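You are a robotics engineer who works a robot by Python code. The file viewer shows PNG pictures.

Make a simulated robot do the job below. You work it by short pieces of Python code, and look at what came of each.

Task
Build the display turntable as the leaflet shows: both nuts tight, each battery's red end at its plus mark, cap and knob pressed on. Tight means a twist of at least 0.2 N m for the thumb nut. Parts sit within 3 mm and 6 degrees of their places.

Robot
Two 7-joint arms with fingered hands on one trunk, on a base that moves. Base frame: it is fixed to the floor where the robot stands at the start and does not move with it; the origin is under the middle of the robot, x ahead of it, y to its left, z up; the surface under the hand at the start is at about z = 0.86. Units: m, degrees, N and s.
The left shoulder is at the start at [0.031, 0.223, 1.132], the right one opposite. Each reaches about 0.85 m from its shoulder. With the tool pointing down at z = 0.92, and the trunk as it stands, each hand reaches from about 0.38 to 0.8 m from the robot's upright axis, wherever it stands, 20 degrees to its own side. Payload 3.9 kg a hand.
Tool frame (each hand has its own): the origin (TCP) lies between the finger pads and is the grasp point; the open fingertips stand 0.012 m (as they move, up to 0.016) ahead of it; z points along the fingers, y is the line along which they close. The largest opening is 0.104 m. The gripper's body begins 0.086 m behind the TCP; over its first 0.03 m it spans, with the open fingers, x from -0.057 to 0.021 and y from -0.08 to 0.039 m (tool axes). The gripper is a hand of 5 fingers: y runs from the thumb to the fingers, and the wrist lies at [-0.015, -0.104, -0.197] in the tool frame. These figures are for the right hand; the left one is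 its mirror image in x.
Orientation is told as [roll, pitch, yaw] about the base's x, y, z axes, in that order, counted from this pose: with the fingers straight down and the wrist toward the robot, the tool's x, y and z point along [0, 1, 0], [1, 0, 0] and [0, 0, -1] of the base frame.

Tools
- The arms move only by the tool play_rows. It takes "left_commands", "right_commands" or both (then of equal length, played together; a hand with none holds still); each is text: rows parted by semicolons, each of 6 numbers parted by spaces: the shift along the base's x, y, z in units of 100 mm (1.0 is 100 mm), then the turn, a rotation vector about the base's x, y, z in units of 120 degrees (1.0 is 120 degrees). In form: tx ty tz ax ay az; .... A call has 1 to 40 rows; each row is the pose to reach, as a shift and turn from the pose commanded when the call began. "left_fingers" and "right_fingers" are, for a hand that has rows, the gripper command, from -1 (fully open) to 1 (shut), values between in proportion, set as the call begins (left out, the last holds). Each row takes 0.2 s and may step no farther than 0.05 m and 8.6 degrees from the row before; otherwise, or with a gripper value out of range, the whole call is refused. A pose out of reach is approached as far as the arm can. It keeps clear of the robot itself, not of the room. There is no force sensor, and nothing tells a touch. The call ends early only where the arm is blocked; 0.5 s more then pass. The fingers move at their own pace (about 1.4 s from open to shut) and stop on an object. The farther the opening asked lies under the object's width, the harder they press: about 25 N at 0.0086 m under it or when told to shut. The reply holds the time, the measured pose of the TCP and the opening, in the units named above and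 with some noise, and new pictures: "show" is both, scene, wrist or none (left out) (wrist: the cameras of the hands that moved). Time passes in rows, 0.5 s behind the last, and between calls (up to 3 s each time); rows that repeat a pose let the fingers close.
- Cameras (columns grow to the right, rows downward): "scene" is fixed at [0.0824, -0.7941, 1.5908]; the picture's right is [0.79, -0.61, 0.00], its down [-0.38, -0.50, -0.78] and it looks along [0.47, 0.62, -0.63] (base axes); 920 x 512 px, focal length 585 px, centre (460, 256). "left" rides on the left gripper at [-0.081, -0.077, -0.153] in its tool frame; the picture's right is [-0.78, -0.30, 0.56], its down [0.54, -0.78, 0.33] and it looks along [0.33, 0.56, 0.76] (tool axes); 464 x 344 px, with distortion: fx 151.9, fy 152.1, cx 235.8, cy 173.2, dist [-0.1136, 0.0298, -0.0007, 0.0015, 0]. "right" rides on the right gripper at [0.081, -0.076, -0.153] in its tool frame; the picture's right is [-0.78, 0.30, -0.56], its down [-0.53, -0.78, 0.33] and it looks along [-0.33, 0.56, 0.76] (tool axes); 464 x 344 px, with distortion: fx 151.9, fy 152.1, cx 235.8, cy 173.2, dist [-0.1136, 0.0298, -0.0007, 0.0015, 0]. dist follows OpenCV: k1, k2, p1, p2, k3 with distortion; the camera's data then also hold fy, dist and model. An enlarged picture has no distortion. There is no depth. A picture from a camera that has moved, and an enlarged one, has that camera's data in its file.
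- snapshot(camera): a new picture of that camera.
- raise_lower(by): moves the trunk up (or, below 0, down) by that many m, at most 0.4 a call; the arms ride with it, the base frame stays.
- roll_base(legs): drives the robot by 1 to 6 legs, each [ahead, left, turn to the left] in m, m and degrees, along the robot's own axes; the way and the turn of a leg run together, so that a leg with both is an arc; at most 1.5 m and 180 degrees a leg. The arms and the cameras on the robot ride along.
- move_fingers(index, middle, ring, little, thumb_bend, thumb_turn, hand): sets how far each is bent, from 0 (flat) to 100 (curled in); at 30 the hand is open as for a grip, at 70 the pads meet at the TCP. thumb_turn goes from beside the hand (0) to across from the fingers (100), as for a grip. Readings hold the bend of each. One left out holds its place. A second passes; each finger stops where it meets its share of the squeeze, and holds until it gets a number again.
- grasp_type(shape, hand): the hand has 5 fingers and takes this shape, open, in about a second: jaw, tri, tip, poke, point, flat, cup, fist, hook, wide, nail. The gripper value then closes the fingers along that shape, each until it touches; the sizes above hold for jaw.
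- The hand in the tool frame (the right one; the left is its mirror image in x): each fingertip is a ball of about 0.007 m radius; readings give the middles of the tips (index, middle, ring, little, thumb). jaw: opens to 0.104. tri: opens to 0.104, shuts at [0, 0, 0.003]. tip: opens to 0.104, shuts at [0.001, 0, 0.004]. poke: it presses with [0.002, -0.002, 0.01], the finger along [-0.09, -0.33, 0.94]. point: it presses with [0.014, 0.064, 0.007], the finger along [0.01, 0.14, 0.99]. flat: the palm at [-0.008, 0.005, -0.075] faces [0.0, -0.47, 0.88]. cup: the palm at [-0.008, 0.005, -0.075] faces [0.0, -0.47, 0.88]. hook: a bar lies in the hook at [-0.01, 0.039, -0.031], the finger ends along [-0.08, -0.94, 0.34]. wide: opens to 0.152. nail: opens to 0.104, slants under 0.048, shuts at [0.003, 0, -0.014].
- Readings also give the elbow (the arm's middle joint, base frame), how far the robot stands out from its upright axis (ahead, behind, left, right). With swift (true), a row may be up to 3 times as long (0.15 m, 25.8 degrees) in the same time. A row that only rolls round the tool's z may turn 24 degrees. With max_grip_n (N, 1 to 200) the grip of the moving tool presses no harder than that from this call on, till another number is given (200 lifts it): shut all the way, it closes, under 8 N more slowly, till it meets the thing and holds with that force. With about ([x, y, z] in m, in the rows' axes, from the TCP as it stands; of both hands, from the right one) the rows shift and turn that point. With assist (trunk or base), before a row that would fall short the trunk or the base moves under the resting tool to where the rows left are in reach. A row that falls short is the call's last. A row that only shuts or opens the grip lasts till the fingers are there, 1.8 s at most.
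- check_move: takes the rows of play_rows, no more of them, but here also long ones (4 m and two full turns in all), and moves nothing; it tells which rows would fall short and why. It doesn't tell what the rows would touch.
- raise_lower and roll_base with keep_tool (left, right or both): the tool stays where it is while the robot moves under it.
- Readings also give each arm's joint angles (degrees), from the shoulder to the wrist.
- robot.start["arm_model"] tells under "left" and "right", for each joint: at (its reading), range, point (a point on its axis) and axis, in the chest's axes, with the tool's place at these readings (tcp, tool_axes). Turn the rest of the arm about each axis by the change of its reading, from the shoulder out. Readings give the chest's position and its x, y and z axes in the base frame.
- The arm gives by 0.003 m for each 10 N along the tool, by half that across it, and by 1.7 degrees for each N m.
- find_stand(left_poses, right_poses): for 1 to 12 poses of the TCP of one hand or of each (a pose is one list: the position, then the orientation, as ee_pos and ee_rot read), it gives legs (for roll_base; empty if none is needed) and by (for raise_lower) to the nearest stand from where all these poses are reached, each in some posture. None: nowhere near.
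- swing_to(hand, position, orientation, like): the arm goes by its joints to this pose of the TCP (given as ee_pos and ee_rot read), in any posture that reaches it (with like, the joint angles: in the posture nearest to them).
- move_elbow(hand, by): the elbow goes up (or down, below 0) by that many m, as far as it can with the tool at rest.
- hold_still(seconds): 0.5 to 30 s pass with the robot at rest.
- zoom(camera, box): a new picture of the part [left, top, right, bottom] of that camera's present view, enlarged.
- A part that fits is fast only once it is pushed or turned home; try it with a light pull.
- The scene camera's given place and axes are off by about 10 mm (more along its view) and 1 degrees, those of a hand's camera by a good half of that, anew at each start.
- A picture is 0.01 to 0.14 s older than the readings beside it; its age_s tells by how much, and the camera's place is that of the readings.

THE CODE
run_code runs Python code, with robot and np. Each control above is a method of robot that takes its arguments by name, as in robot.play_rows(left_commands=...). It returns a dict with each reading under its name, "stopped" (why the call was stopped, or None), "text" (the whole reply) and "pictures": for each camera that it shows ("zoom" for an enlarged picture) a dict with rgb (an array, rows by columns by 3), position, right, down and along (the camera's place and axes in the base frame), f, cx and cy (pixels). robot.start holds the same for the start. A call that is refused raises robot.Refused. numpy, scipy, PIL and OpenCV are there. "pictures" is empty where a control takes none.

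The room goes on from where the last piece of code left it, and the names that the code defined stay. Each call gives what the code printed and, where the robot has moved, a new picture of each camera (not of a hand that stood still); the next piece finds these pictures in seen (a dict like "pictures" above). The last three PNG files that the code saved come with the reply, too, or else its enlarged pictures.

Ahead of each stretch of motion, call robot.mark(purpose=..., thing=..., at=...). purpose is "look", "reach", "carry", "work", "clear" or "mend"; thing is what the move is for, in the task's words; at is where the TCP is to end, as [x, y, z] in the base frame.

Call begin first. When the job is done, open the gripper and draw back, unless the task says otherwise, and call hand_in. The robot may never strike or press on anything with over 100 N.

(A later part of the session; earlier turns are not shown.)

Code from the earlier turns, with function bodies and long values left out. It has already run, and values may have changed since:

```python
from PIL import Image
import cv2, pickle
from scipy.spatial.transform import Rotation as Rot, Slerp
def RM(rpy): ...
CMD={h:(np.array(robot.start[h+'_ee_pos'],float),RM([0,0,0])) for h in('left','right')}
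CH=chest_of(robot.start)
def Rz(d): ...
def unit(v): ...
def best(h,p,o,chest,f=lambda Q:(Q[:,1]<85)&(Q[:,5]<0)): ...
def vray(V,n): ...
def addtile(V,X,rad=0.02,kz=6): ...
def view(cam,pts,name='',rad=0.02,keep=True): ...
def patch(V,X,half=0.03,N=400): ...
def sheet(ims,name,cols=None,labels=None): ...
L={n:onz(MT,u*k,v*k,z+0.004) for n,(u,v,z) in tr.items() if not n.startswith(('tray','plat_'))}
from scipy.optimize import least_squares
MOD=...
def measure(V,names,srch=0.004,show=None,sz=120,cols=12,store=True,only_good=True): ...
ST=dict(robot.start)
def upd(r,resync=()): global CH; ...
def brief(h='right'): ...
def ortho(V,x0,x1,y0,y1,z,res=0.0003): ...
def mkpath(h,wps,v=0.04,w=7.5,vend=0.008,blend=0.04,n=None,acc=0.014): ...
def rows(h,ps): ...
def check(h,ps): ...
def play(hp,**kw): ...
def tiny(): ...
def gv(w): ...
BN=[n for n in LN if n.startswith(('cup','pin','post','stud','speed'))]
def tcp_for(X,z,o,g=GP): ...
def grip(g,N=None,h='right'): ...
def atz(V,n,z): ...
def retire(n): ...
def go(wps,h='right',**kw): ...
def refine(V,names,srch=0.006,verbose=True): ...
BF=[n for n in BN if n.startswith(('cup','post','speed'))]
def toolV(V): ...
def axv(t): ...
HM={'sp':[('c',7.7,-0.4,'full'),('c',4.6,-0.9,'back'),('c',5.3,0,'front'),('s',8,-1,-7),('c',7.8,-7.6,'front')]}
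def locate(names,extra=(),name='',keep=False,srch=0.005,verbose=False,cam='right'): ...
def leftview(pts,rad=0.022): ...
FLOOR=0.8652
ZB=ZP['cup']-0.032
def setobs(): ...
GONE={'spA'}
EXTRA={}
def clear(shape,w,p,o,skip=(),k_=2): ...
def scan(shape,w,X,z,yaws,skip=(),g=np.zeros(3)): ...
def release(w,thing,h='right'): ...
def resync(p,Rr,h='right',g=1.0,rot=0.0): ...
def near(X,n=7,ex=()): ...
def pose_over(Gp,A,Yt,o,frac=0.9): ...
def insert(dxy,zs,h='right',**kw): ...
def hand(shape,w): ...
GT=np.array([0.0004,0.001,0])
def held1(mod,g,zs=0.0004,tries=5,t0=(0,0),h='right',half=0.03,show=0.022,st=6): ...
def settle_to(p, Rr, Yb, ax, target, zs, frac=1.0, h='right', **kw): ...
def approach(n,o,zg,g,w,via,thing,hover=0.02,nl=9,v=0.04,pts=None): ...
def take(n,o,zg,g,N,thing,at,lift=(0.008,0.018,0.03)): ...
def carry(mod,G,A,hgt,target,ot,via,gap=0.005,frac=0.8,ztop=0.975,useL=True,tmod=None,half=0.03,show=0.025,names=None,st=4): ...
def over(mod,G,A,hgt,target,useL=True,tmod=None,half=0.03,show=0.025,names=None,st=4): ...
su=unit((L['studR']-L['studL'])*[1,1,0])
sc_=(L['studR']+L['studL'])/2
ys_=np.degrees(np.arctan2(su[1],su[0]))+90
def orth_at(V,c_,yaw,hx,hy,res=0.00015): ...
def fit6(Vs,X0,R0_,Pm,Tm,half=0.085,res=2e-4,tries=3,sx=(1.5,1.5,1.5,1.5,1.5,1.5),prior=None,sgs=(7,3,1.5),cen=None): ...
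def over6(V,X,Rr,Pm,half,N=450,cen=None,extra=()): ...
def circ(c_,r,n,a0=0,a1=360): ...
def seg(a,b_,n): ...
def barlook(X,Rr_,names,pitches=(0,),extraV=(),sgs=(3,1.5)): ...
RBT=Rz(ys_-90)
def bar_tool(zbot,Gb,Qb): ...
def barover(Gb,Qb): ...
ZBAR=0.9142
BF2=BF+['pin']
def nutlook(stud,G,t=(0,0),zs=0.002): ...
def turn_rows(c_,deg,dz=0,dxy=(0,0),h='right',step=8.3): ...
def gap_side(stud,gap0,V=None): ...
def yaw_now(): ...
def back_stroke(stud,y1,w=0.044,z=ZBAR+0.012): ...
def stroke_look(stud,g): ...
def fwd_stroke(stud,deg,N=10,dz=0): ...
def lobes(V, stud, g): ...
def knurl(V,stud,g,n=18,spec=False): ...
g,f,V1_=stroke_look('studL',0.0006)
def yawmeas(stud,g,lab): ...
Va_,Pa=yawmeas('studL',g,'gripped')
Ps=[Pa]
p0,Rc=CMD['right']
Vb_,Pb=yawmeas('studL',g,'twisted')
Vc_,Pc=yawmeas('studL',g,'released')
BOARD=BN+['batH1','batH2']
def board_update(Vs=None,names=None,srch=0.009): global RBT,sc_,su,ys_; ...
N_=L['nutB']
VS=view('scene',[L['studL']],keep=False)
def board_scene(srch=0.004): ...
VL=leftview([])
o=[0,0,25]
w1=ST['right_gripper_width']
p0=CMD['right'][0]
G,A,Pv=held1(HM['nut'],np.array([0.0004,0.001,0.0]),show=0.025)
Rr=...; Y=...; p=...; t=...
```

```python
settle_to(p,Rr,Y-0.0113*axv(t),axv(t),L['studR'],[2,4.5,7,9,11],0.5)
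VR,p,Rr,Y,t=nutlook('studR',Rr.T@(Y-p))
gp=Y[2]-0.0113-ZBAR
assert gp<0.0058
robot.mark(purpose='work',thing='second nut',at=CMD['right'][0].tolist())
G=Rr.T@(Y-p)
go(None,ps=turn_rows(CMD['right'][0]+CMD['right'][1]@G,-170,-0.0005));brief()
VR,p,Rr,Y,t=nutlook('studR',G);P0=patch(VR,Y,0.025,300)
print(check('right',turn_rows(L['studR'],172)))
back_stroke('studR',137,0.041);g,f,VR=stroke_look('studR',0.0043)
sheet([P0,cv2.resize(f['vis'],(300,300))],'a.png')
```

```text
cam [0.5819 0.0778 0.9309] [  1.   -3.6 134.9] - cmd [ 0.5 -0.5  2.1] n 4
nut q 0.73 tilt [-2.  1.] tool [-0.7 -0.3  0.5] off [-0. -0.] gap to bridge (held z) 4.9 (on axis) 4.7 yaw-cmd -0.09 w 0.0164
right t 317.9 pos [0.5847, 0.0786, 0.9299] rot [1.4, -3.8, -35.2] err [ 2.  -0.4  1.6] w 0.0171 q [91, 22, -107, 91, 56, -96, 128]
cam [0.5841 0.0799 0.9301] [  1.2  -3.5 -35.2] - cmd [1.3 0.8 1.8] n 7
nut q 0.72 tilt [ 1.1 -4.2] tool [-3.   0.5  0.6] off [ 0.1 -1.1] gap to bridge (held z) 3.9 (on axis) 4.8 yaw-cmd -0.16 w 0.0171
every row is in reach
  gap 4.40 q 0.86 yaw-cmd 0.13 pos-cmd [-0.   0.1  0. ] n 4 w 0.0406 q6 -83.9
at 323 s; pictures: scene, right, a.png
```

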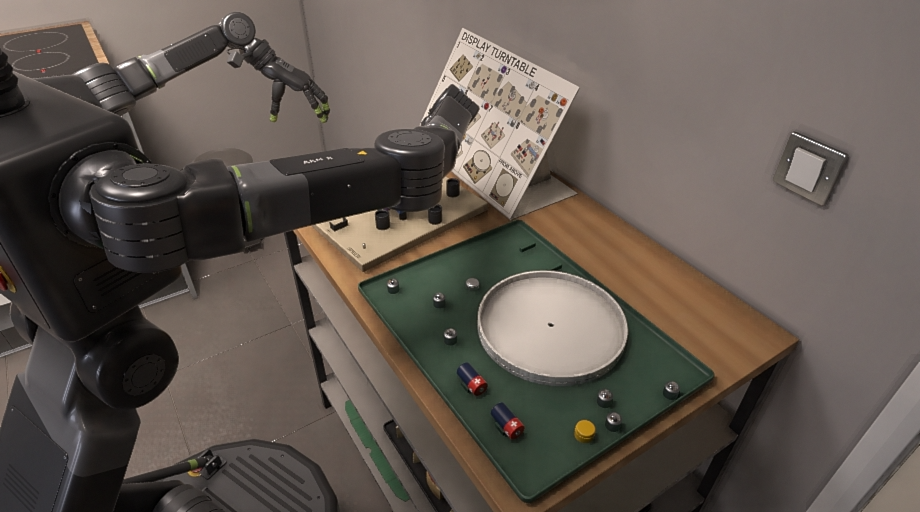

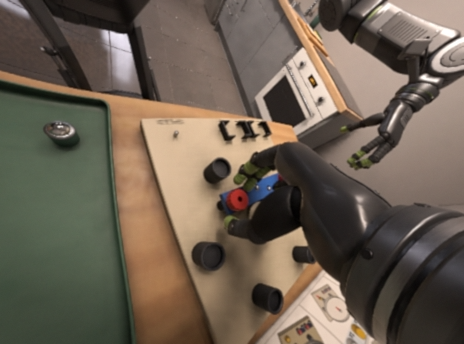

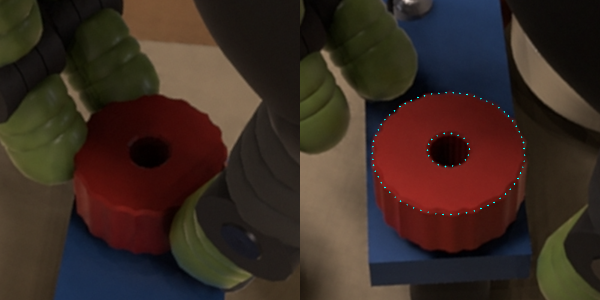

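```python
ims=[]
for i in range(6):
    fwd_stroke('studR',175,dz=-0.0004);wf=ST['right_gripper_width'];print('w',wf,'err',np.round((np.array(ST['right_ee_pos'])-CMD['right'][0])*1000,1),end='')
    back_stroke('studR',137,0.041);gn,f,VR=stroke_look('studR',g-0.00048);adv=g-gn;g=gn;ims.append(cv2.resize(f['vis'],(200,200)))
    resync(*toolV(VR),g=0.6)
    if adv<0.0002 or g<0.0012: break
sheet(ims,'a.png');print(knurl(VR,'studR',g)[:2])
```

```text
w 0.0104 err [5.6 6.5 0.9]  gap 3.82 q 0.85 yaw-cmd 0.15 pos-cmd [-0.9  0.2 -0.2] n 4 w 0.0413 q6 -84.4
w 0.0178 err [4.9 5.5 0.8]  gap 3.39 q 0.87 yaw-cmd 0.09 pos-cmd [ 1.4 -0.  -0. ] n 4 w 0.0412 q6 -84.4
w 0.0174 err [ 3.2  5.1 -0.9]  gap 3.14 q 0.86 yaw-cmd -0.04 pos-cmd [ 0.9  0.3 -0.4] n 4 w 0.0408 q6 -84.4
w 0.0152 err [ 3.   4.6 -0.1]  gap 2.45 q 0.87 yaw-cmd 0.13 pos-cmd [ 2.3  0.5 -0.3] n 4 w 0.0425 q6 -83.9
w 0.018 err [-2.4  3.  -0.7]  gap 2.31 q 0.85 yaw-cmd 0.30 pos-cmd [-0.6  0.3 -0.3] n 4 w 0.039 q6 -84.1
(np.float64(18.57383578274999), np.float64(0.12089851881847051))
at 379 s; pictures: scene, a.png
```

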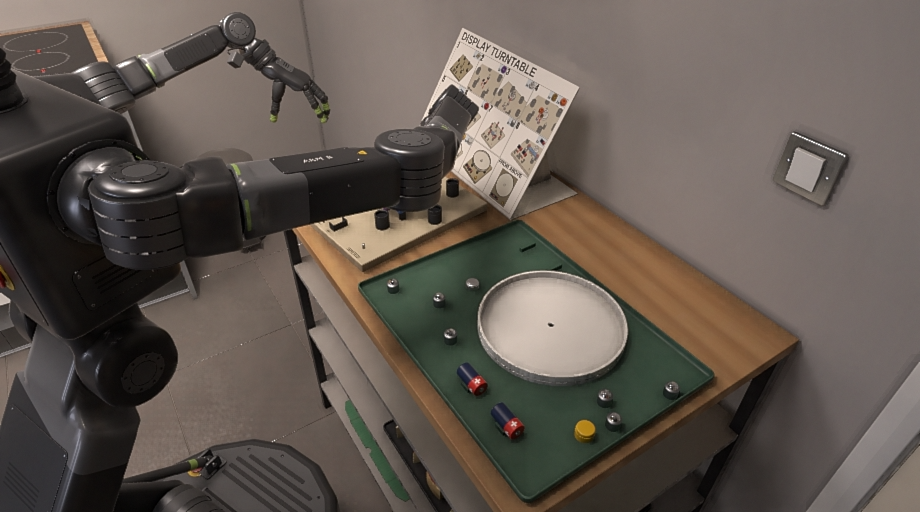

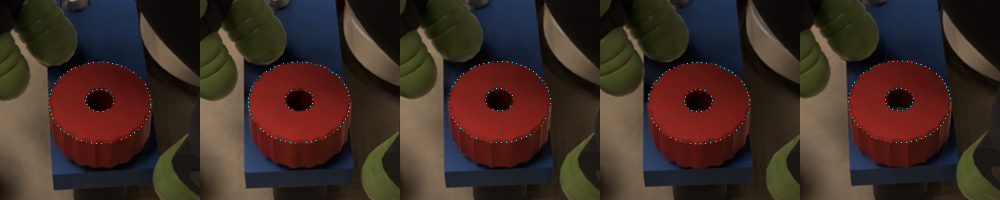

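```python
ims=[]
for i in range(3):
    fwd_stroke('studR',157,dz=-0.0004);wf=ST['right_gripper_width'];print('w',wf,'err',np.round((np.array(ST['right_ee_pos'])-CMD['right'][0])*1000,1),np.round(ST['right_joint angles']),end='')
    back_stroke('studR',137,0.041);gn,f,VR=stroke_look('studR',g-0.00043);adv=g-gn;g=gn;ims.append(cv2.resize(f['vis'],(200,200)))
    resync(*toolV(VR),g=0.6);print('  knurl',np.round(knurl(VR,'studR',g)[:2],2))
    if g<0.0009: break
sheet(ims,'a.png')
```

```text
w 0.0164 err [0.8 6.7 0.2] [  89.   28. -105.   96.   52.  -88.  114.]  gap 1.73 q 0.86 yaw-cmd -0.14 pos-cmd [ 0.2 -0.5  0.7] n 4 w 0.0414 q6 -83.9
  knurl [0.87 0.09]
w 0.0198 err [-1.3  0.4 -1.7] [  89.   28. -104.   96.   51.  -89.  114.]  gap 1.41 q 0.86 yaw-cmd 0.18 pos-cmd [ 0.  -0.3  0.1] n 4 w 0.041 q6 -83.7
  knurl [10.32  0.14]
w 0.0163 err [-0.5  8.5 -0.1] [  89.   28. -104.   96.   51.  -88.  114.]  gap 1.16 q 0.84 yaw-cmd 0.34 pos-cmd [-0.6  1.1 -0.3] n 4 w 0.0408 q6 -83.8
  knurl [7.74 0.16]
at 410 s; pictures: scene, a.png
```

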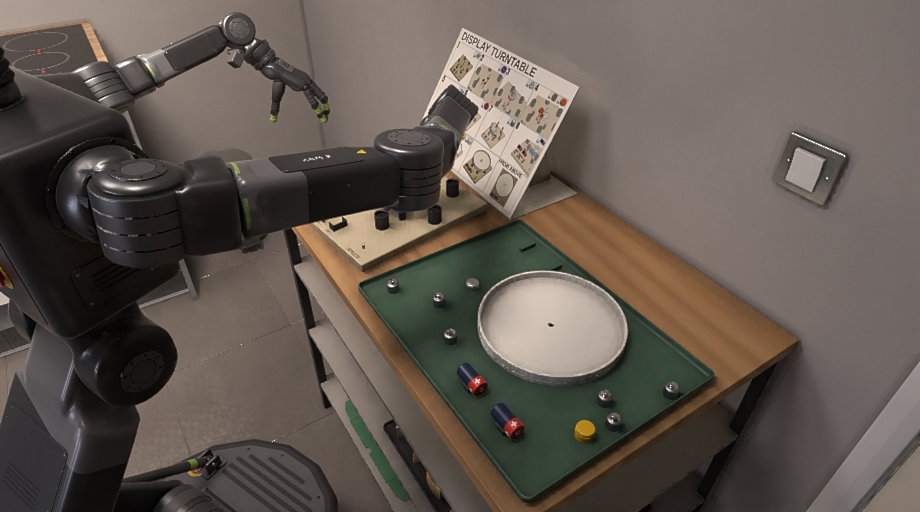

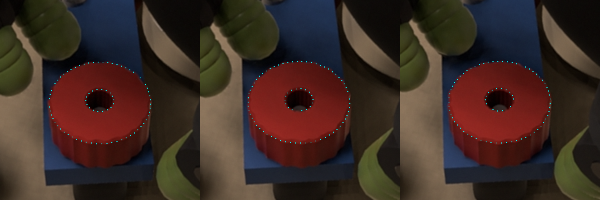

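```python
fwd_stroke('studR',157,dz=-0.0003);print('w',ST['right_gripper_width'],'err',np.round((np.array(ST['right_ee_pos'])-CMD['right'][0])*1000,1),end='')
back_stroke('studR',95,0.041,ZBAR+0.0113);g,f,VR=stroke_look('studR',0.0008);resync(*toolV(VR),g=0.8);print('  knurl',np.round(knurl(VR,'studR',g)[:2],2))
p1=tcp_for(L['studR'],ZBAR+0.0112,[0,0,95],GT);play({'right':[(p1,CMD['right'][1])]*2},right_fingers=1,max_grip_n=16)
Va_,Pa=yawmeas('studR',g,'gripped');Ps=[Pa]
for dg in(10,30):
    p0,Rc=CMD['right'];play({'right':turn_rows(p0+Rc@GT,-dg,step=8)});Vb_,Pb=yawmeas('studR',g,'twisted %d'%dg);Ps.append(Pb)
sheet(Ps,'a.png')
```

```text
w 0.0055 err [ 2.3 -7.  -0.1]  gap 0.68 q 0.88 yaw-cmd 0.23 pos-cmd [ 0.4 -0.2  0.2] n 4 w 0.0426 q6 -50.1
  knurl [0.44 0.11]
gripped rot-cmd [ 0.36 -0.17 -0.17] reading yaw-cmd -0.2 pos-cmd [-0.5  1.2  1.9] n 5 knurl 5.2 (0.13) w 0.0102 [0.0107, 0.0118, 0.0053] [0.0005, -0.0171, 0.0042]
twisted 10 rot-cmd [ 0.38 -0.55 -0.19] reading yaw-cmd -0.2 pos-cmd [ 5.8 -1.7  2.1] n 5 knurl 12.7 (0.09) w 0.0066 [0.0085, 0.0152, 0.0046] [-0.0049, -0.0059, 0.0011]
twisted 30 rot-cmd [-0.08 -0.73 -0.04] reading yaw-cmd -0.2 pos-cmd [ 6.1 -2.2  2.3] n 6 knurl 7.2 (0.11) w 0.0028 [0.0097, 0.0125, 0.0055] [-0.0066, 0.0013, -0.0016]
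at 423 s; pictures: scene, right, a.png
```

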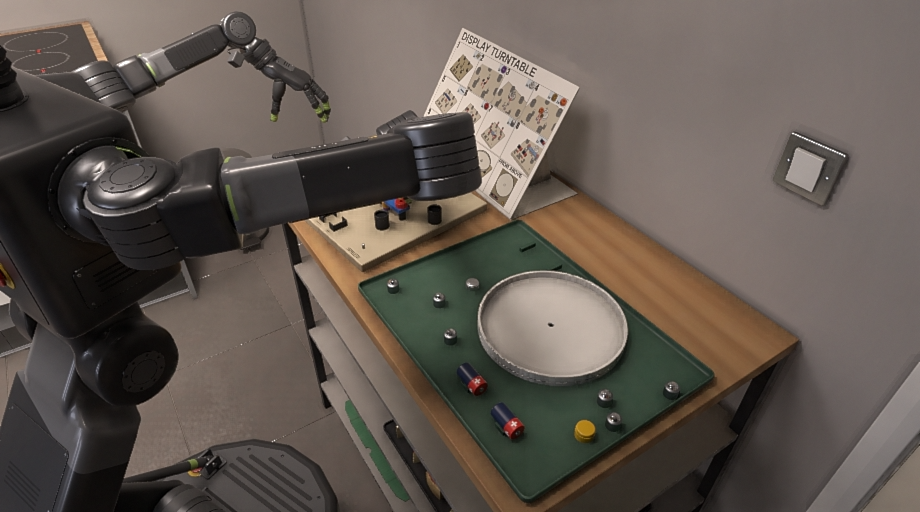

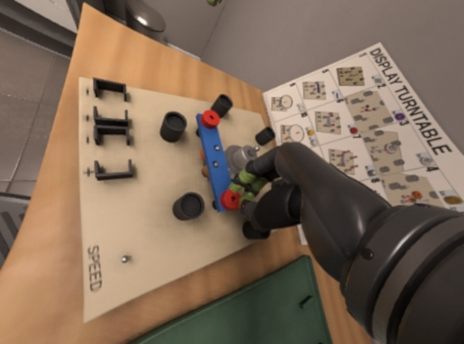

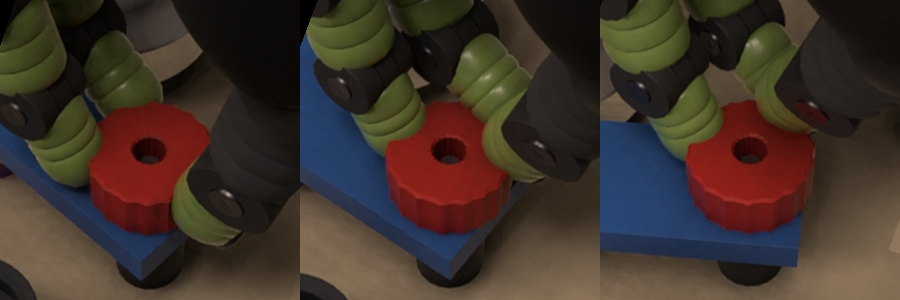

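```python
robot.mark(purpose='mend',thing='second nut',at=[*L['studR'][:2],ZBAR+0.0085])
grip(gv(0.036));V,P0=yawmeas('studR',g,'released');resync(*toolV(V))
o=[0,0,28];pl_=tcp_for(L['studR'],ZBAR+0.0085,o,GT)
print(clear('tri',0.035,pl_,o,['studR','postR','barB']),clear('tri',0.018,pl_,[0,0,0],['studR','postR','barB']),clear('tri',0.035,pl_,[0,0,-35],['studR','postR','barB']))
go([(pl_+[0,0,0.004],[0,0,36]),(pl_,o)],vend=0.012)
V,P1=yawmeas('studR',g,'low, open')
robot.mark(purpose='work',thing='second nut',at=pl_.tolist())
grip(1,200);V,P2=yawmeas('studR',g,'gripped');print(ST['right_fingertips'])
sheet([P0,P1,P2],'a.png')
```

```text
released rot-cmd [ 0.21 -0.19  0.45] reading yaw-cmd -0.3 pos-cmd [3.  0.5 0.2] n 5 knurl 7.9 (0.15) w 0.0557 [0.0089, 0.0244, 0.004] [0.005, -0.0426, 0.0037]
[(5.7, 'cupNR'), (18.9, 'wheelB')] [(7.7, 'cupNR'), (27.6, 'wheelB')] [(7.2, 'cupNR'), (20.1, 'cupR')]
low, open rot-cmd [0.07 0.07 0.61] reading yaw-cmd -0.1 pos-cmd [-0.2  1.4 -0.8] n 6 knurl 7.8 (0.11) w 0.0373 [0.0089, 0.0244, 0.004] [0.0004, -0.026, 0.0026]
gripped rot-cmd [ 0.03 -0.07  0.34] reading yaw-cmd -0.3 pos-cmd [ 2.3 -1.5  1.8] n 6 knurl 9.6 (0.11) w 0.0137 [0.0088, 0.0185, 0.0046] [0.0006, -0.0154, 0.0029]
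[[0.0088, 0.0185, 0.0046], [-0.0088, 0.0114, 0.0054], [-0.0255, -0.0075, -0.0554], [-0.0362, -0.0089, -0.0618], [0.0006, -0.0154, 0.0029]]
at 428 s; pictures: scene, right, a.png
```

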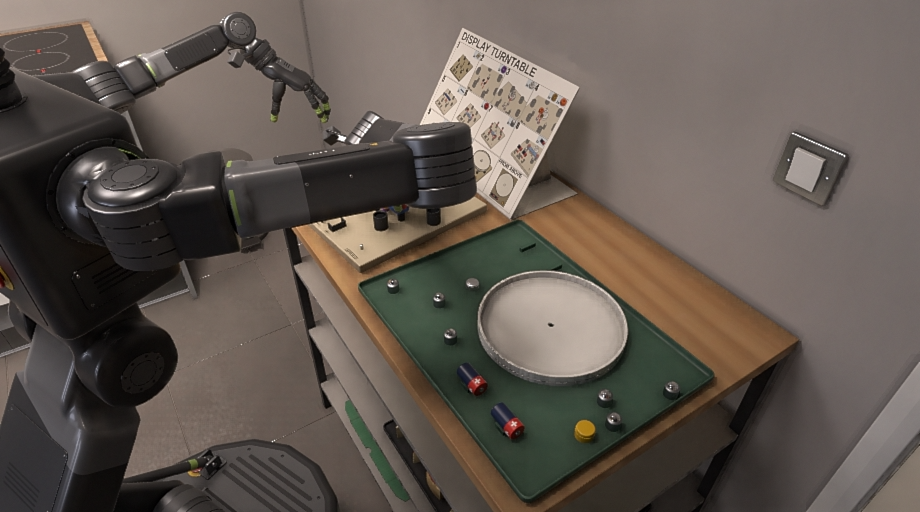

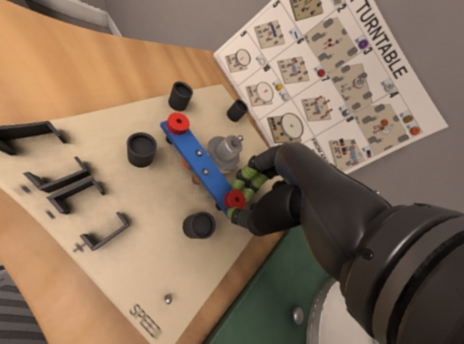

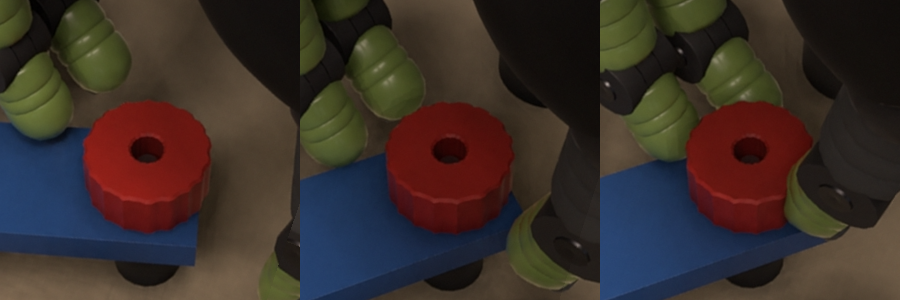

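```python
Ps=[]
for i in range(2):
    p0,Rc=CMD['right'];play({'right':turn_rows(p0+Rc@GT,-30,step=8)});Vb_,Pb=yawmeas('studR',g,'twisted');Ps.append(Pb);print(ST['right_fingertips'][1])
    if ST['right_gripper_width']<0.011:break
sheet(Ps,'a.png')
```

```text
twisted rot-cmd [-0.15 -0.49  0.52] reading yaw-cmd -0.7 pos-cmd [ 9.5 -6.3  1.3] n 7 knurl 13.6 (0.14) w 0.0021 [0.0081, 0.0051, -0.0001] [0.0011, 0.0193, -0.0109]
[-0.0092, -0.0077, -0.0037]
at 430 s; pictures: scene, right, a.png
```

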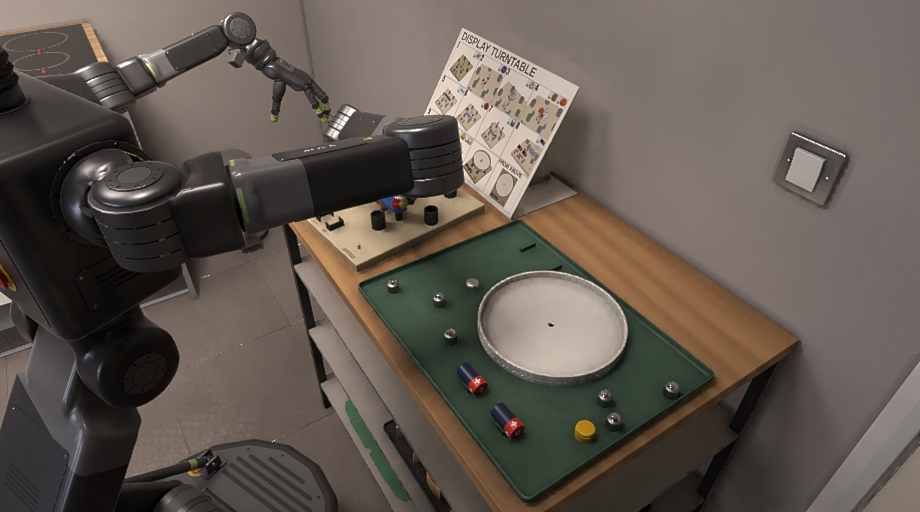

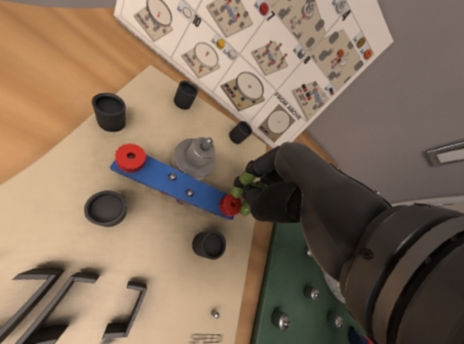

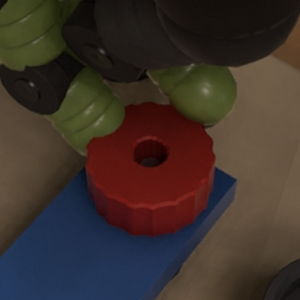

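```python
robot.mark(purpose='mend',thing='second nut',at=[*L['studR'][:2],ZBAR+0.012])
grip(gv(0.046));print(ST['right_fingertips'],ST['right_gripper_width'])
names=['cupNR','cupR','speed','cupFR','cupFL','cupL','cupNL']
VS=view('scene',[L[n] for n in names],keep=False)
board_update([VS],names,0.016);print(list(VS['obs']))
board_update([VS],names,0.003);print(list(VS['obs']))
print('centre pin now',L['pin'],'was [0.6282 0.1412]; heading',ys_,'was 3.62')
VR,p,Rr=locate(BF2,[L['studR']]);print(ST['right_ee_pos'],ST['right_ee_rot'],np.round(Rr.T@(L['studR']-p)*1000,1))
g,f=gap_side('studR',0.0007,VR);print(g,knurl(VR,'studR',g)[:2])
VL=leftview([L['studR']]);refine(VL,[n for n in BF2 if not n.startswith('post')]);VLP=VL
sheet([f['vis'],patch(VL,np.r_[L['studR'][:2],ZBAR+0.004],0.025,500)],'a.png')
```

```text
[[0.0073, 0.0296, 0.0042], [-0.0073, 0.0305, 0.0043], [-0.0247, -0.0077, -0.0562], [-0.0354, -0.0079, -0.062], [0.0001, -0.0515, 0.0011]] 0.0656
Traceback (most recent call last):
  File "code94", line 6, in <module>
    board_update([VS],names,0.016);print(list(VS['obs']))
    ~~~~~~~~~~~~^^^^^^^^^^^^^^^^^^
  File "code86", line 11, in board_update
    s=least_squares(res,np.zeros(3),loss='soft_l1',f_scale=0.3);e=np.linalg.norm(s.fun.reshape(-1,3),axis=1)
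  File "code86", line 10, in res
    def res(x): return np.concatenate([np.cross(tf(x,L[n])-vray(V,V['obs'][n])[0],vray(V,V['obs'][n])[1])*1000 for V,n in obs])
                       ~~~~~~~~~~~~~~^^^^^^^^^^^^^^^^^^^^^^^^^^^^^^^^^^^^^^^^^^^^^^^^^^^^^^^^^^^^^^^^^^^^^^^^^^^^^^^^^^^^^^^^^^
ValueError: need at least one array to concatenate
at 432 s; pictures: scene, right, left, 1531_zoom.png, 1532_zoom.png, 1533_zoom.png
```

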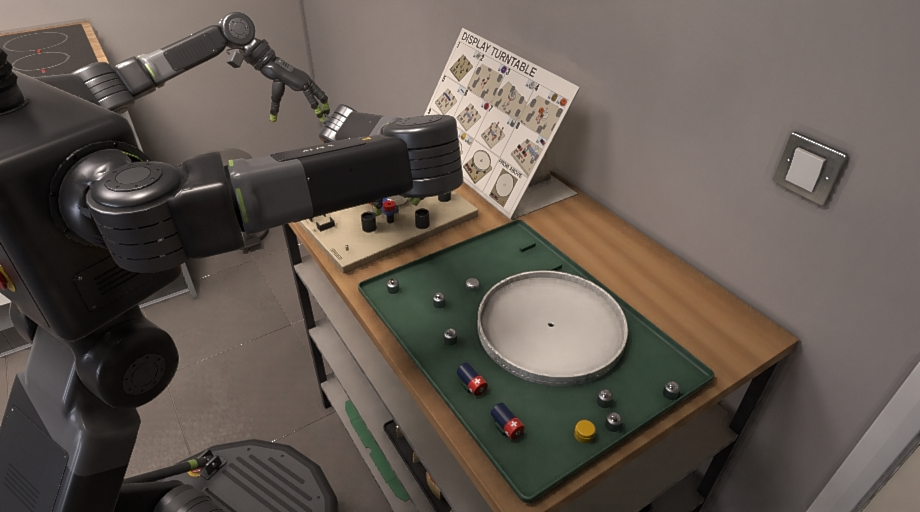

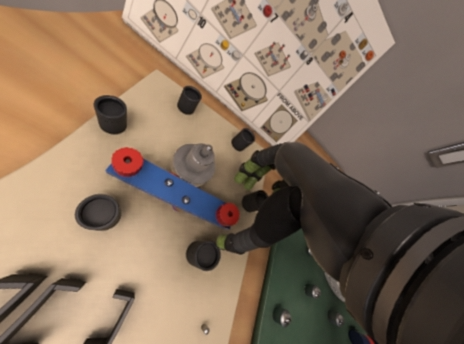

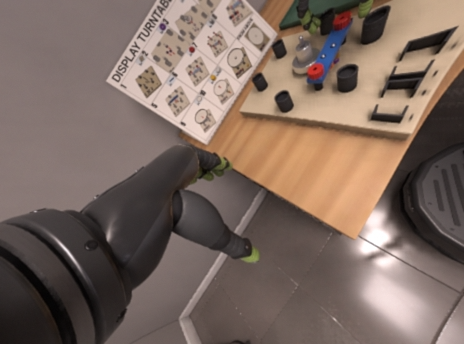

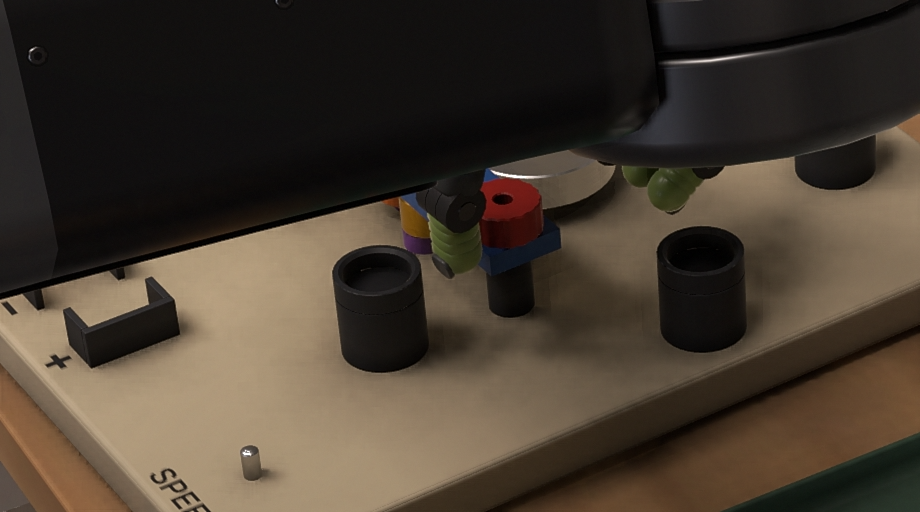

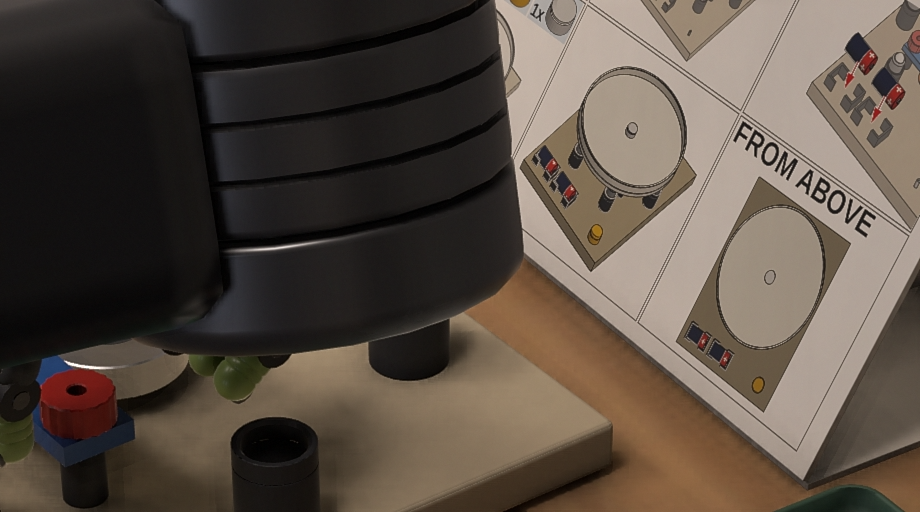

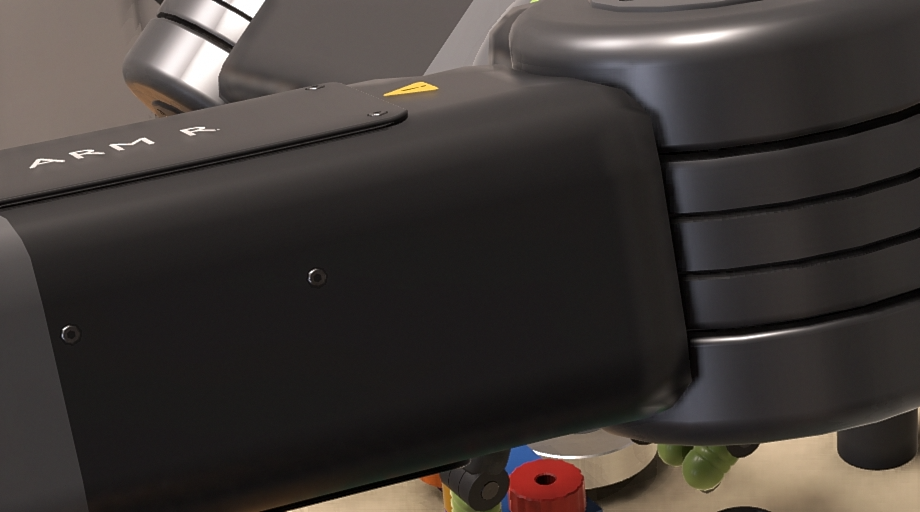

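```python
t_=VS['tiles'][0]
guess={'cupNR':(377,270),'cupR':(701,250),'speed':(249,450)}
new={n:atz(VS,np.array([(u-t_['cx'])/t_['f'],(v-t_['cy'])/t_['f']]),L[n][2]) for n,(u,v) in guess.items()}
c0=L['pin'].copy()
def tf(x,X): return c0+Rz(x[2])@(X-c0)+[x[0]/1000,x[1]/1000,0]
s=least_squares(lambda x:np.concatenate([(tf(x,L[n])-new[n])[:2]*1000 for n in new]),np.zeros(3));print(s.x,s.fun)
for n in BOARD:L[n]=tf(s.x,L[n])
for k_ in EXTRA:EXTRA[k_]=[(*tf(s.x,np.array([x,y,0]))[:2],r_,z) for x,y,r_,z in EXTRA[k_]]
board_update([VS],['cupNR','cupR','speed'],0.003)
print('centre pin now',L['pin'],'was [0.6282 0.1412]; heading',ys_,'was 3.62')
VR,p,Rr=locate(BF2,[L['studR']]);print(ST['right_ee_pos'],ST['right_ee_rot'],np.round(Rr.T@(L['studR']-p)*1000,1))
g,f=gap_side('studR',0.0007,VR);print(g,knurl(VR,'studR',g)[:2])
for x in np.arange(0.38,0.8,0.06):
    for y in np.arange(0.0,0.36,0.06): addtile(VR,[x,y,0.88],0.03,3)
sheet([ortho(VR,0.36,0.80,-0.06,0.36,ZB,0.0006)],'a.png')
```

```text
[-22.26973208   2.71807672  -4.17520554] [ 0.05124022  0.1122413  -0.12439166 -0.02308619  0.07315146 -0.08915513]
board moved [ 0.1   0.45 -0.  ] {'scene': (3, 0.08)}
centre pin now [0.60211647 0.14282439 0.94978605] was [0.6282 0.1412]; heading 0.12947656611864033 was 3.62
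cam [0.5763 0.0789 0.9222] [ 0.1  0.1 -1.9] - cmd [-5.3  1.1 -0.5] n 7
[0.5791, 0.0743, 0.9208] [0.3, 0.0, -1.9] [  4.9 -20.4   0.6]
0.000681130593073731 (np.float64(9.836938498556467), np.float64(0.08008200021891665))
at 432 s; pictures: a.png
```

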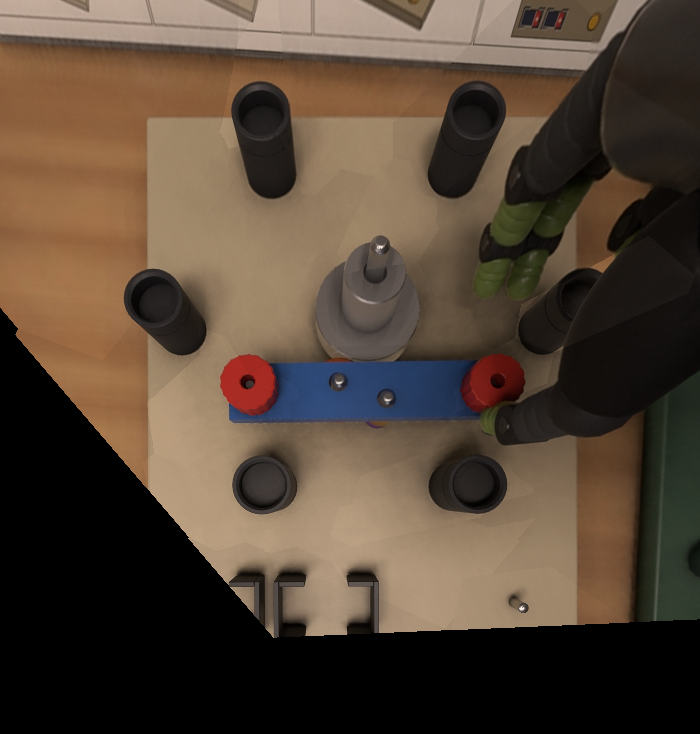

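```python
GTL=np.array([-0.0004,0.001,0])
oL=[0,0,-75];cL=tcp_for(L['cupL'],ZB+0.021,oL,GTL)
o=[0,0,40];pr_=tcp_for(L['studR'],ZBAR+0.0135,o,GT)
VLn=leftview([]);refine(VLn,[n for n in BF2 if not n.startswith('post')]);resync(*toolV(VLn),h='left')
pl=mkpath('left',[(np.r_[cL[:2]+[-0.005,0.02],0.975],oL),(cL+[0,0,0.028],oL)],vend=0.007,blend=0.02);n=len(pl)
p0=CMD['right'][0]
pr=mkpath('right',[(np.r_[pr_[:2],pr_[2]],[0,0,-2]),(pr_,o)],vend=0.007,blend=0.004,n=n)
print(n,check('left',pl),check('right',pr),best('left',cL,oL,CH))
robot.mark(purpose='mend',thing='base board',at=cL.tolist())
upd(robot.grasp_type(shape='tri',hand='left'))
play({'left':pl,'right':pr},left_fingers=gv(0.05),right_fingers=gv(0.04));brief('left');brief()
VS=view('scene',[L[n] for n in('cupNR','cupR','speed')],keep=False);board_update([VS],['cupNR','cupR','speed','cupFR'],0.008);print(L['pin'],ys_)
VR,p,Rr=locate(BF2,[L['studR']]);print('stud in tool',np.round(Rr.T@(L['studR']-p)*1000,1))
VLn,pL,RL=locate(BF2,[L['cupL']],cam='left');print('cup in left tool',np.round(RL.T@(L['cupL']-pL)*1000,1))
sheet([patch(VR,L['studR'],0.04,350),patch(VLn,L['cupL'],0.05,350)],'a.png')
```

```text
left n 5 med 0.05 max 0.12 d [1.2 0.7 0.2] [-0.   -0.02 -0.11]
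11 left hand would fall short: row 8, 9, 10, 11 (row 8: the arm is stretched; short by 0.017 m and 0.0 degrees; the last pose is in reach with the trunk moved by -0.05 m; with assist the robot looks for a place from which the rows are in reach) every row is in reach (-99, None, None)
time_s: 436.0

left t 436.0 pos [0.5986, 0.2646, 0.962] rot [-0.3, -0.1, -75.1] err [-3.3 12.4 30.2] w 0.0495 q [83, -6, -48, 8, 84, -84, -86]
right t 436.0 pos [0.5521, 0.0839, 0.9262] rot [0.0, -0.1, 34.6] err [-3.5  0.3 -1.5] w 0.0389 q [95, 42, -113, 108, 50, -51, 70]
board moved [-0.74 -0.23  0.3 ] {'scene': (3, 0.38)}
[0.6013797  0.14259326 0.94978605] 0.4336522983974902
cam [0.5505 0.0832 0.9276] [ 0.1  0.  35.1] - cmd [-5.1 -0.3 -0.1] n 6
stud in tool [-2.3  4.7  6. ]
cam [0.5964 0.2646 0.9593] [ -0.7  -0.3 -74.7] - cmd [-5.6 12.4 27.5] n 5
cup in left tool [ 0.9 14.1 44.6]
at 436 s; pictures: scene, right, left, a.png
```

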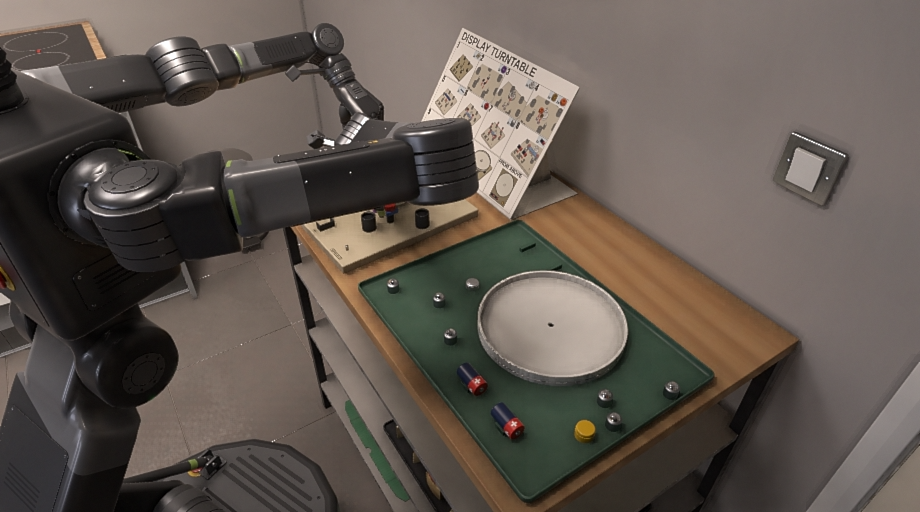

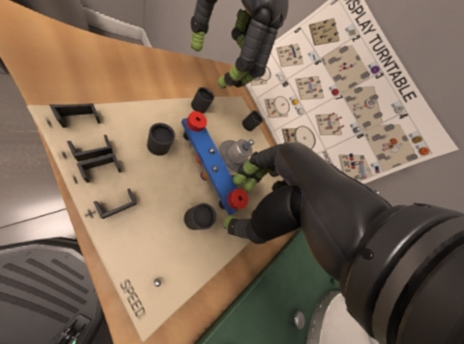

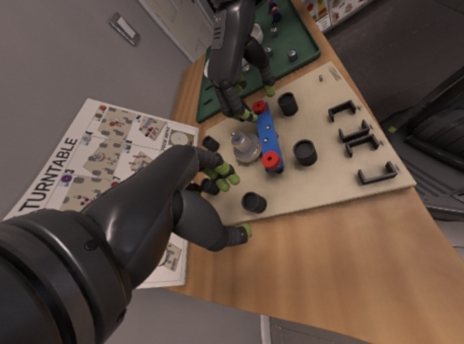

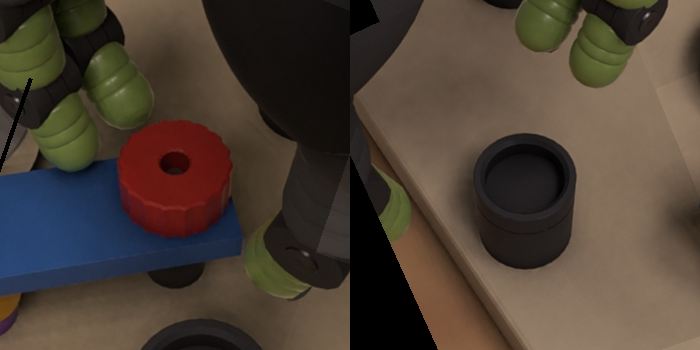

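```python
CMD['right']=(p,RM([0,0,35]));CMD['left']=(pL,RM([-0.3,-0.1,-75]))
def leanL(yaw,lean): return Rot.from_euler('y',-lean,degrees=True).as_matrix()@RM([0,0,yaw])
for yaw in(-50,-65,-75):
    print(yaw,[(lean,best('left',L['cupL']+[0.024,0,-0.012],leanL(yaw,lean),CH)[0]) for lean in(0,10,15,20,25)])
RLh=leanL(-70,20);cL=np.r_[L['cupL'][:2],ZB+0.02]-RLh@GTL
print(check('left',mkpath('left',[(cL+[0,0,0.035],RLh),(cL,RLh),(cL+[0.024,0,0],RLh)])))
tiny()
```

```text
-50 [(0, np.float64(10.4)), (10, np.float64(29.6)), (15, np.float64(35.8)), (20, np.float64(40.8)), (25, np.float64(43.7))]
-65 [(0, -99), (10, np.float64(14.6)), (15, np.float64(24.0)), (20, np.float64(31.0)), (25, np.float64(36.5))]
-75 [(0, -99), (10, -99), (15, np.float64(12.9)), (20, np.float64(22.7)), (25, np.float64(29.8))]
every row is in reach
at 436 s; pictures: scene
```

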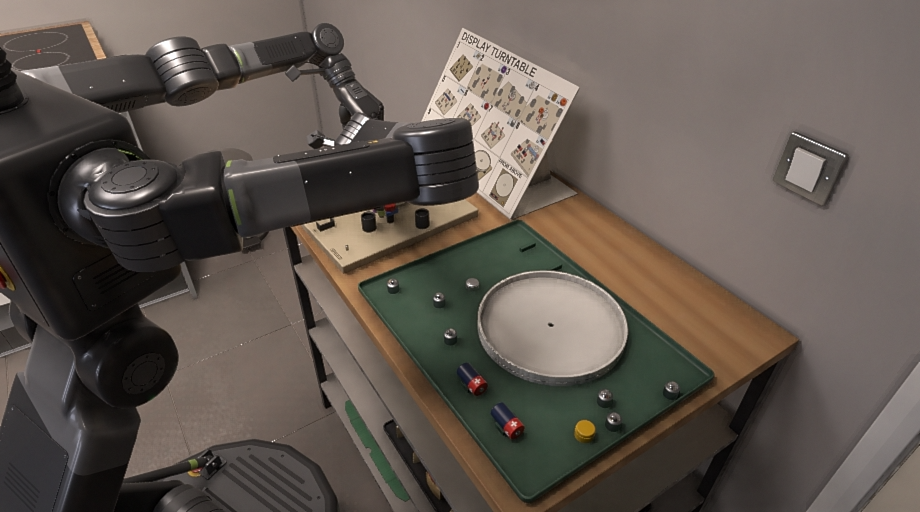

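```python
def both(wl,wr,fl=None,fr=None,**kw):
    pk={k_:kw.pop(k_) for k_ in list(kw) if k_ in('max_grip_n',)}
    n=max(len(mkpath('left',wl,**kw)),len(mkpath('right',wr,**kw)));pl=mkpath('left',wl,n=n,**kw);pr=mkpath('right',wr,n=n,**kw)
    t=robot.check_move(left_commands=rows('left',pl),right_commands=rows('right',pr))['text']
    if 'short' in t: raise RuntimeError(t)
    if fl is not None:pk['left_fingers']=fl
    if fr is not None:pk['right_fingers']=fr
    return play({'left':pl,'right':pr},**pk)
o=[0,0,45];pr_=tcp_for(L['studR'],ZBAR+0.013,o,GT)
both([(cL+[0,0,0.042],RLh)],[(pr_,o)],vend=0.01);brief('left');brief()
VR,p,Rr=locate(BF2,[L['studR']]);print('stud in tool',np.round(Rr.T@(L['studR']-p)*1000,1))
VLn,pL,RL=locate(BF2,[L['cupL']],cam='left');print('cup in left tool',np.round(RL.T@(L['cupL']-pL)*1000,1),np.degrees(Rot.from_matrix(RL@CMD['left'][1].T).as_rotvec()))
sheet([patch(VR,L['studR'],0.04,350),patch(VLn,L['cupL'],0.05,350)],'a.png')
```

```text
left t 437.7 pos [0.5997, 0.2528, 0.9461] rot [19.1, -6.7, -71.2] err [-0.8  0.8  1.3] w 0.0495 q [63, 14, -51, 62, 80, -63, -67]
right t 437.7 pos [0.5567, 0.0828, 0.9257] rot [0.1, -0.1, 44.8] err [ 1.5 -0.2 -1.5] w 0.0389 q [96, 43, -115, 105, 56, -42, 56]
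cam [0.5552 0.0831 0.9268] [ 0.2 -0.1 45.2] - cmd [-0.   0.  -0.4] n 6
stud in tool [0.3 1.  5.2]
cam [0.5996 0.2523 0.9451] [ 19.   -6.7 -70.8] - cmd [-0.9  0.3  0.2] n 6
cup in left tool [-9.5 -2.  28.8] [ 0.01433668 -0.11733496  0.29212196]
at 438 s; pictures: scene, right, left, a.png
```

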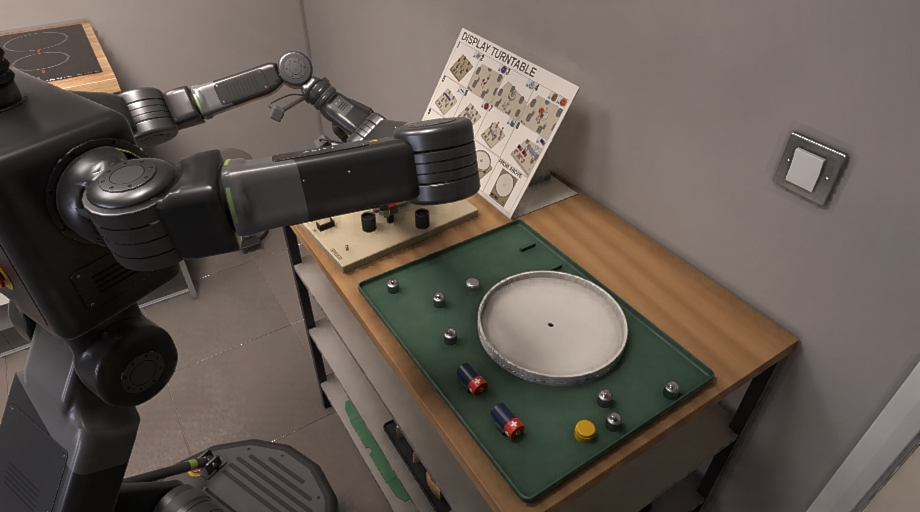

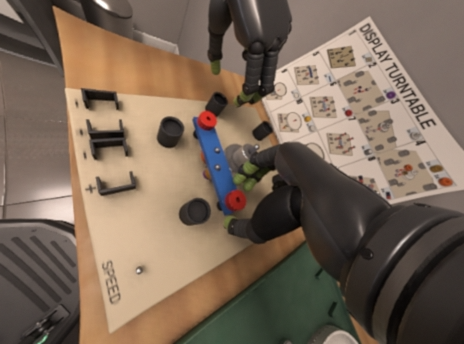

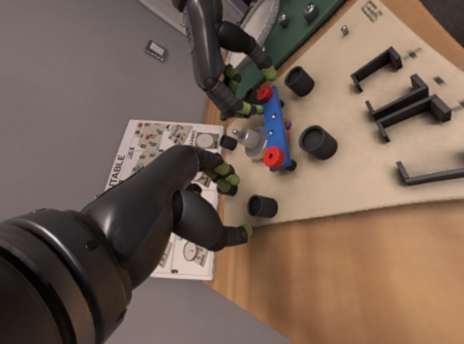

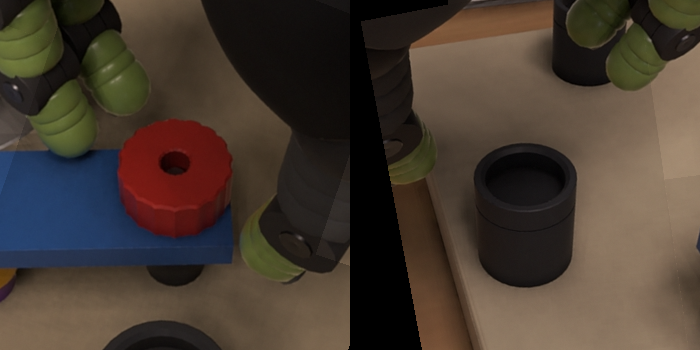

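```python
resync(p,Rr);resync(pL,RL,'left')
both([(cL,RLh)],[(tcp_for(L['studR'],ZBAR+0.0120,o,GT),o)],vend=0.007)
play({'left':[CMD['left']],'right':[CMD['right']]},left_fingers=gv(0.017),right_fingers=gv(0.016),max_grip_n=200)
print(ST['left_gripper_width'],ST['left_fingertips'],ST['right_gripper_width'],ST['right_fingertips'])
V,P0=yawmeas('studR',g,'gripped')
assert ST['right_gripper_width']>0.015 and ST['left_gripper_width']>0.017
c0=L['pin'].copy();x_=[25,-1,3.0]
def mv(h,ex):
    p0,Rc=CMD[h];return [(tf(x_,p0)+[ex,0,0],Rz(x_[2])@Rc)]
both(mv('left',0.002),mv('right',0.002),v=0.006,vend=0.004,acc=0.003)
print(ST['left_gripper_width'],ST['right_gripper_width'],ST['right_fingertips'])
for n in BOARD:L[n]=tf(x_,L[n])
for k_ in EXTRA:EXTRA[k_]=[(*tf(x_,np.array([x,y,0]))[:2],r_,z) for x,y,r_,z in EXTRA[k_]]
def board_r():
    names=['cupNR','cupR','speed','cupFR'];VS=view('scene',[L[n] for n in names],keep=False);board_update([VS],names,0.012);board_update([VS],names,0.003);print(np.round(L['pin'],4),round(ys_,2))
board_r()
V,P1=yawmeas('studR',g,'slid')
sheet([P0,P1],'a.png')
```

```text
0.0219 [[-0.0088, 0.019, 0.0043], [0.0093, 0.0175, 0.0039], [0.025, -0.0068, -0.0599], [0.0361, -0.0067, -0.0661], [-0.0003, -0.0181, 0.0032]] 0.0185 [[0.0082, 0.0137, 0.0032], [-0.0093, 0.0141, 0.0025], [-0.0244, -0.0067, -0.061], [-0.0364, -0.0082, -0.0666], [-0.0012, -0.0139, 0.0013]]
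gripped rot-cmd [ 0.05 -0.01  0.34] reading yaw-cmd -0.1 pos-cmd [-0.8  0.5  0.2] n 5 knurl 17.8 (0.10) w 0.0185 [0.0082, 0.0137, 0.0032] [-0.0012, -0.0139, 0.0013]
0.0129 0.0144 [[0.0084, 0.0151, 0.0037], [-0.0089, 0.0135, 0.0046], [-0.0253, -0.0071, -0.0567], [-0.0362, -0.0077, -0.0635], [0.0, -0.0154, 0.0029]]
Traceback (most recent call last):
  File "code99", line 17, in <module>
    board_r()
    ~~~~~~~^^
  File "code99", line 16, in board_r
    names=['cupNR','cupR','speed','cupFR'];VS=view('scene',[L[n] for n in names],keep=False);board_update([VS],names,0.012);board_update([VS],names,0.003);print(np.round(L['pin'],4),round(ys_,2))
                                                                                             ~~~~~~~~~~~~^^^^^^^^^^^^^^^^^^
  File "code86", line 11, in board_update
    s=least_squares(res,np.zeros(3),loss='soft_l1',f_scale=0.3);e=np.linalg.norm(s.fun.reshape(-1,3),axis=1)
  File "code86", line 10, in res
    def res(x): return np.concatenate([np.cross(tf(x,L[n])-vray(V,V['obs'][n])[0],vray(V,V['obs'][n])[1])*1000 for V,n in obs])
                       ~~~~~~~~~~~~~~^^^^^^^^^^^^^^^^^^^^^^^^^^^^^^^^^^^^^^^^^^^^^^^^^^^^^^^^^^^^^^^^^^^^^^^^^^^^^^^^^^^^^^^^^^
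ValueError: need at least one array to concatenate
at 442 s; pictures: scene, right, left, 1635_zoom.png, 1639_zoom.png, 1640_zoom.png
```

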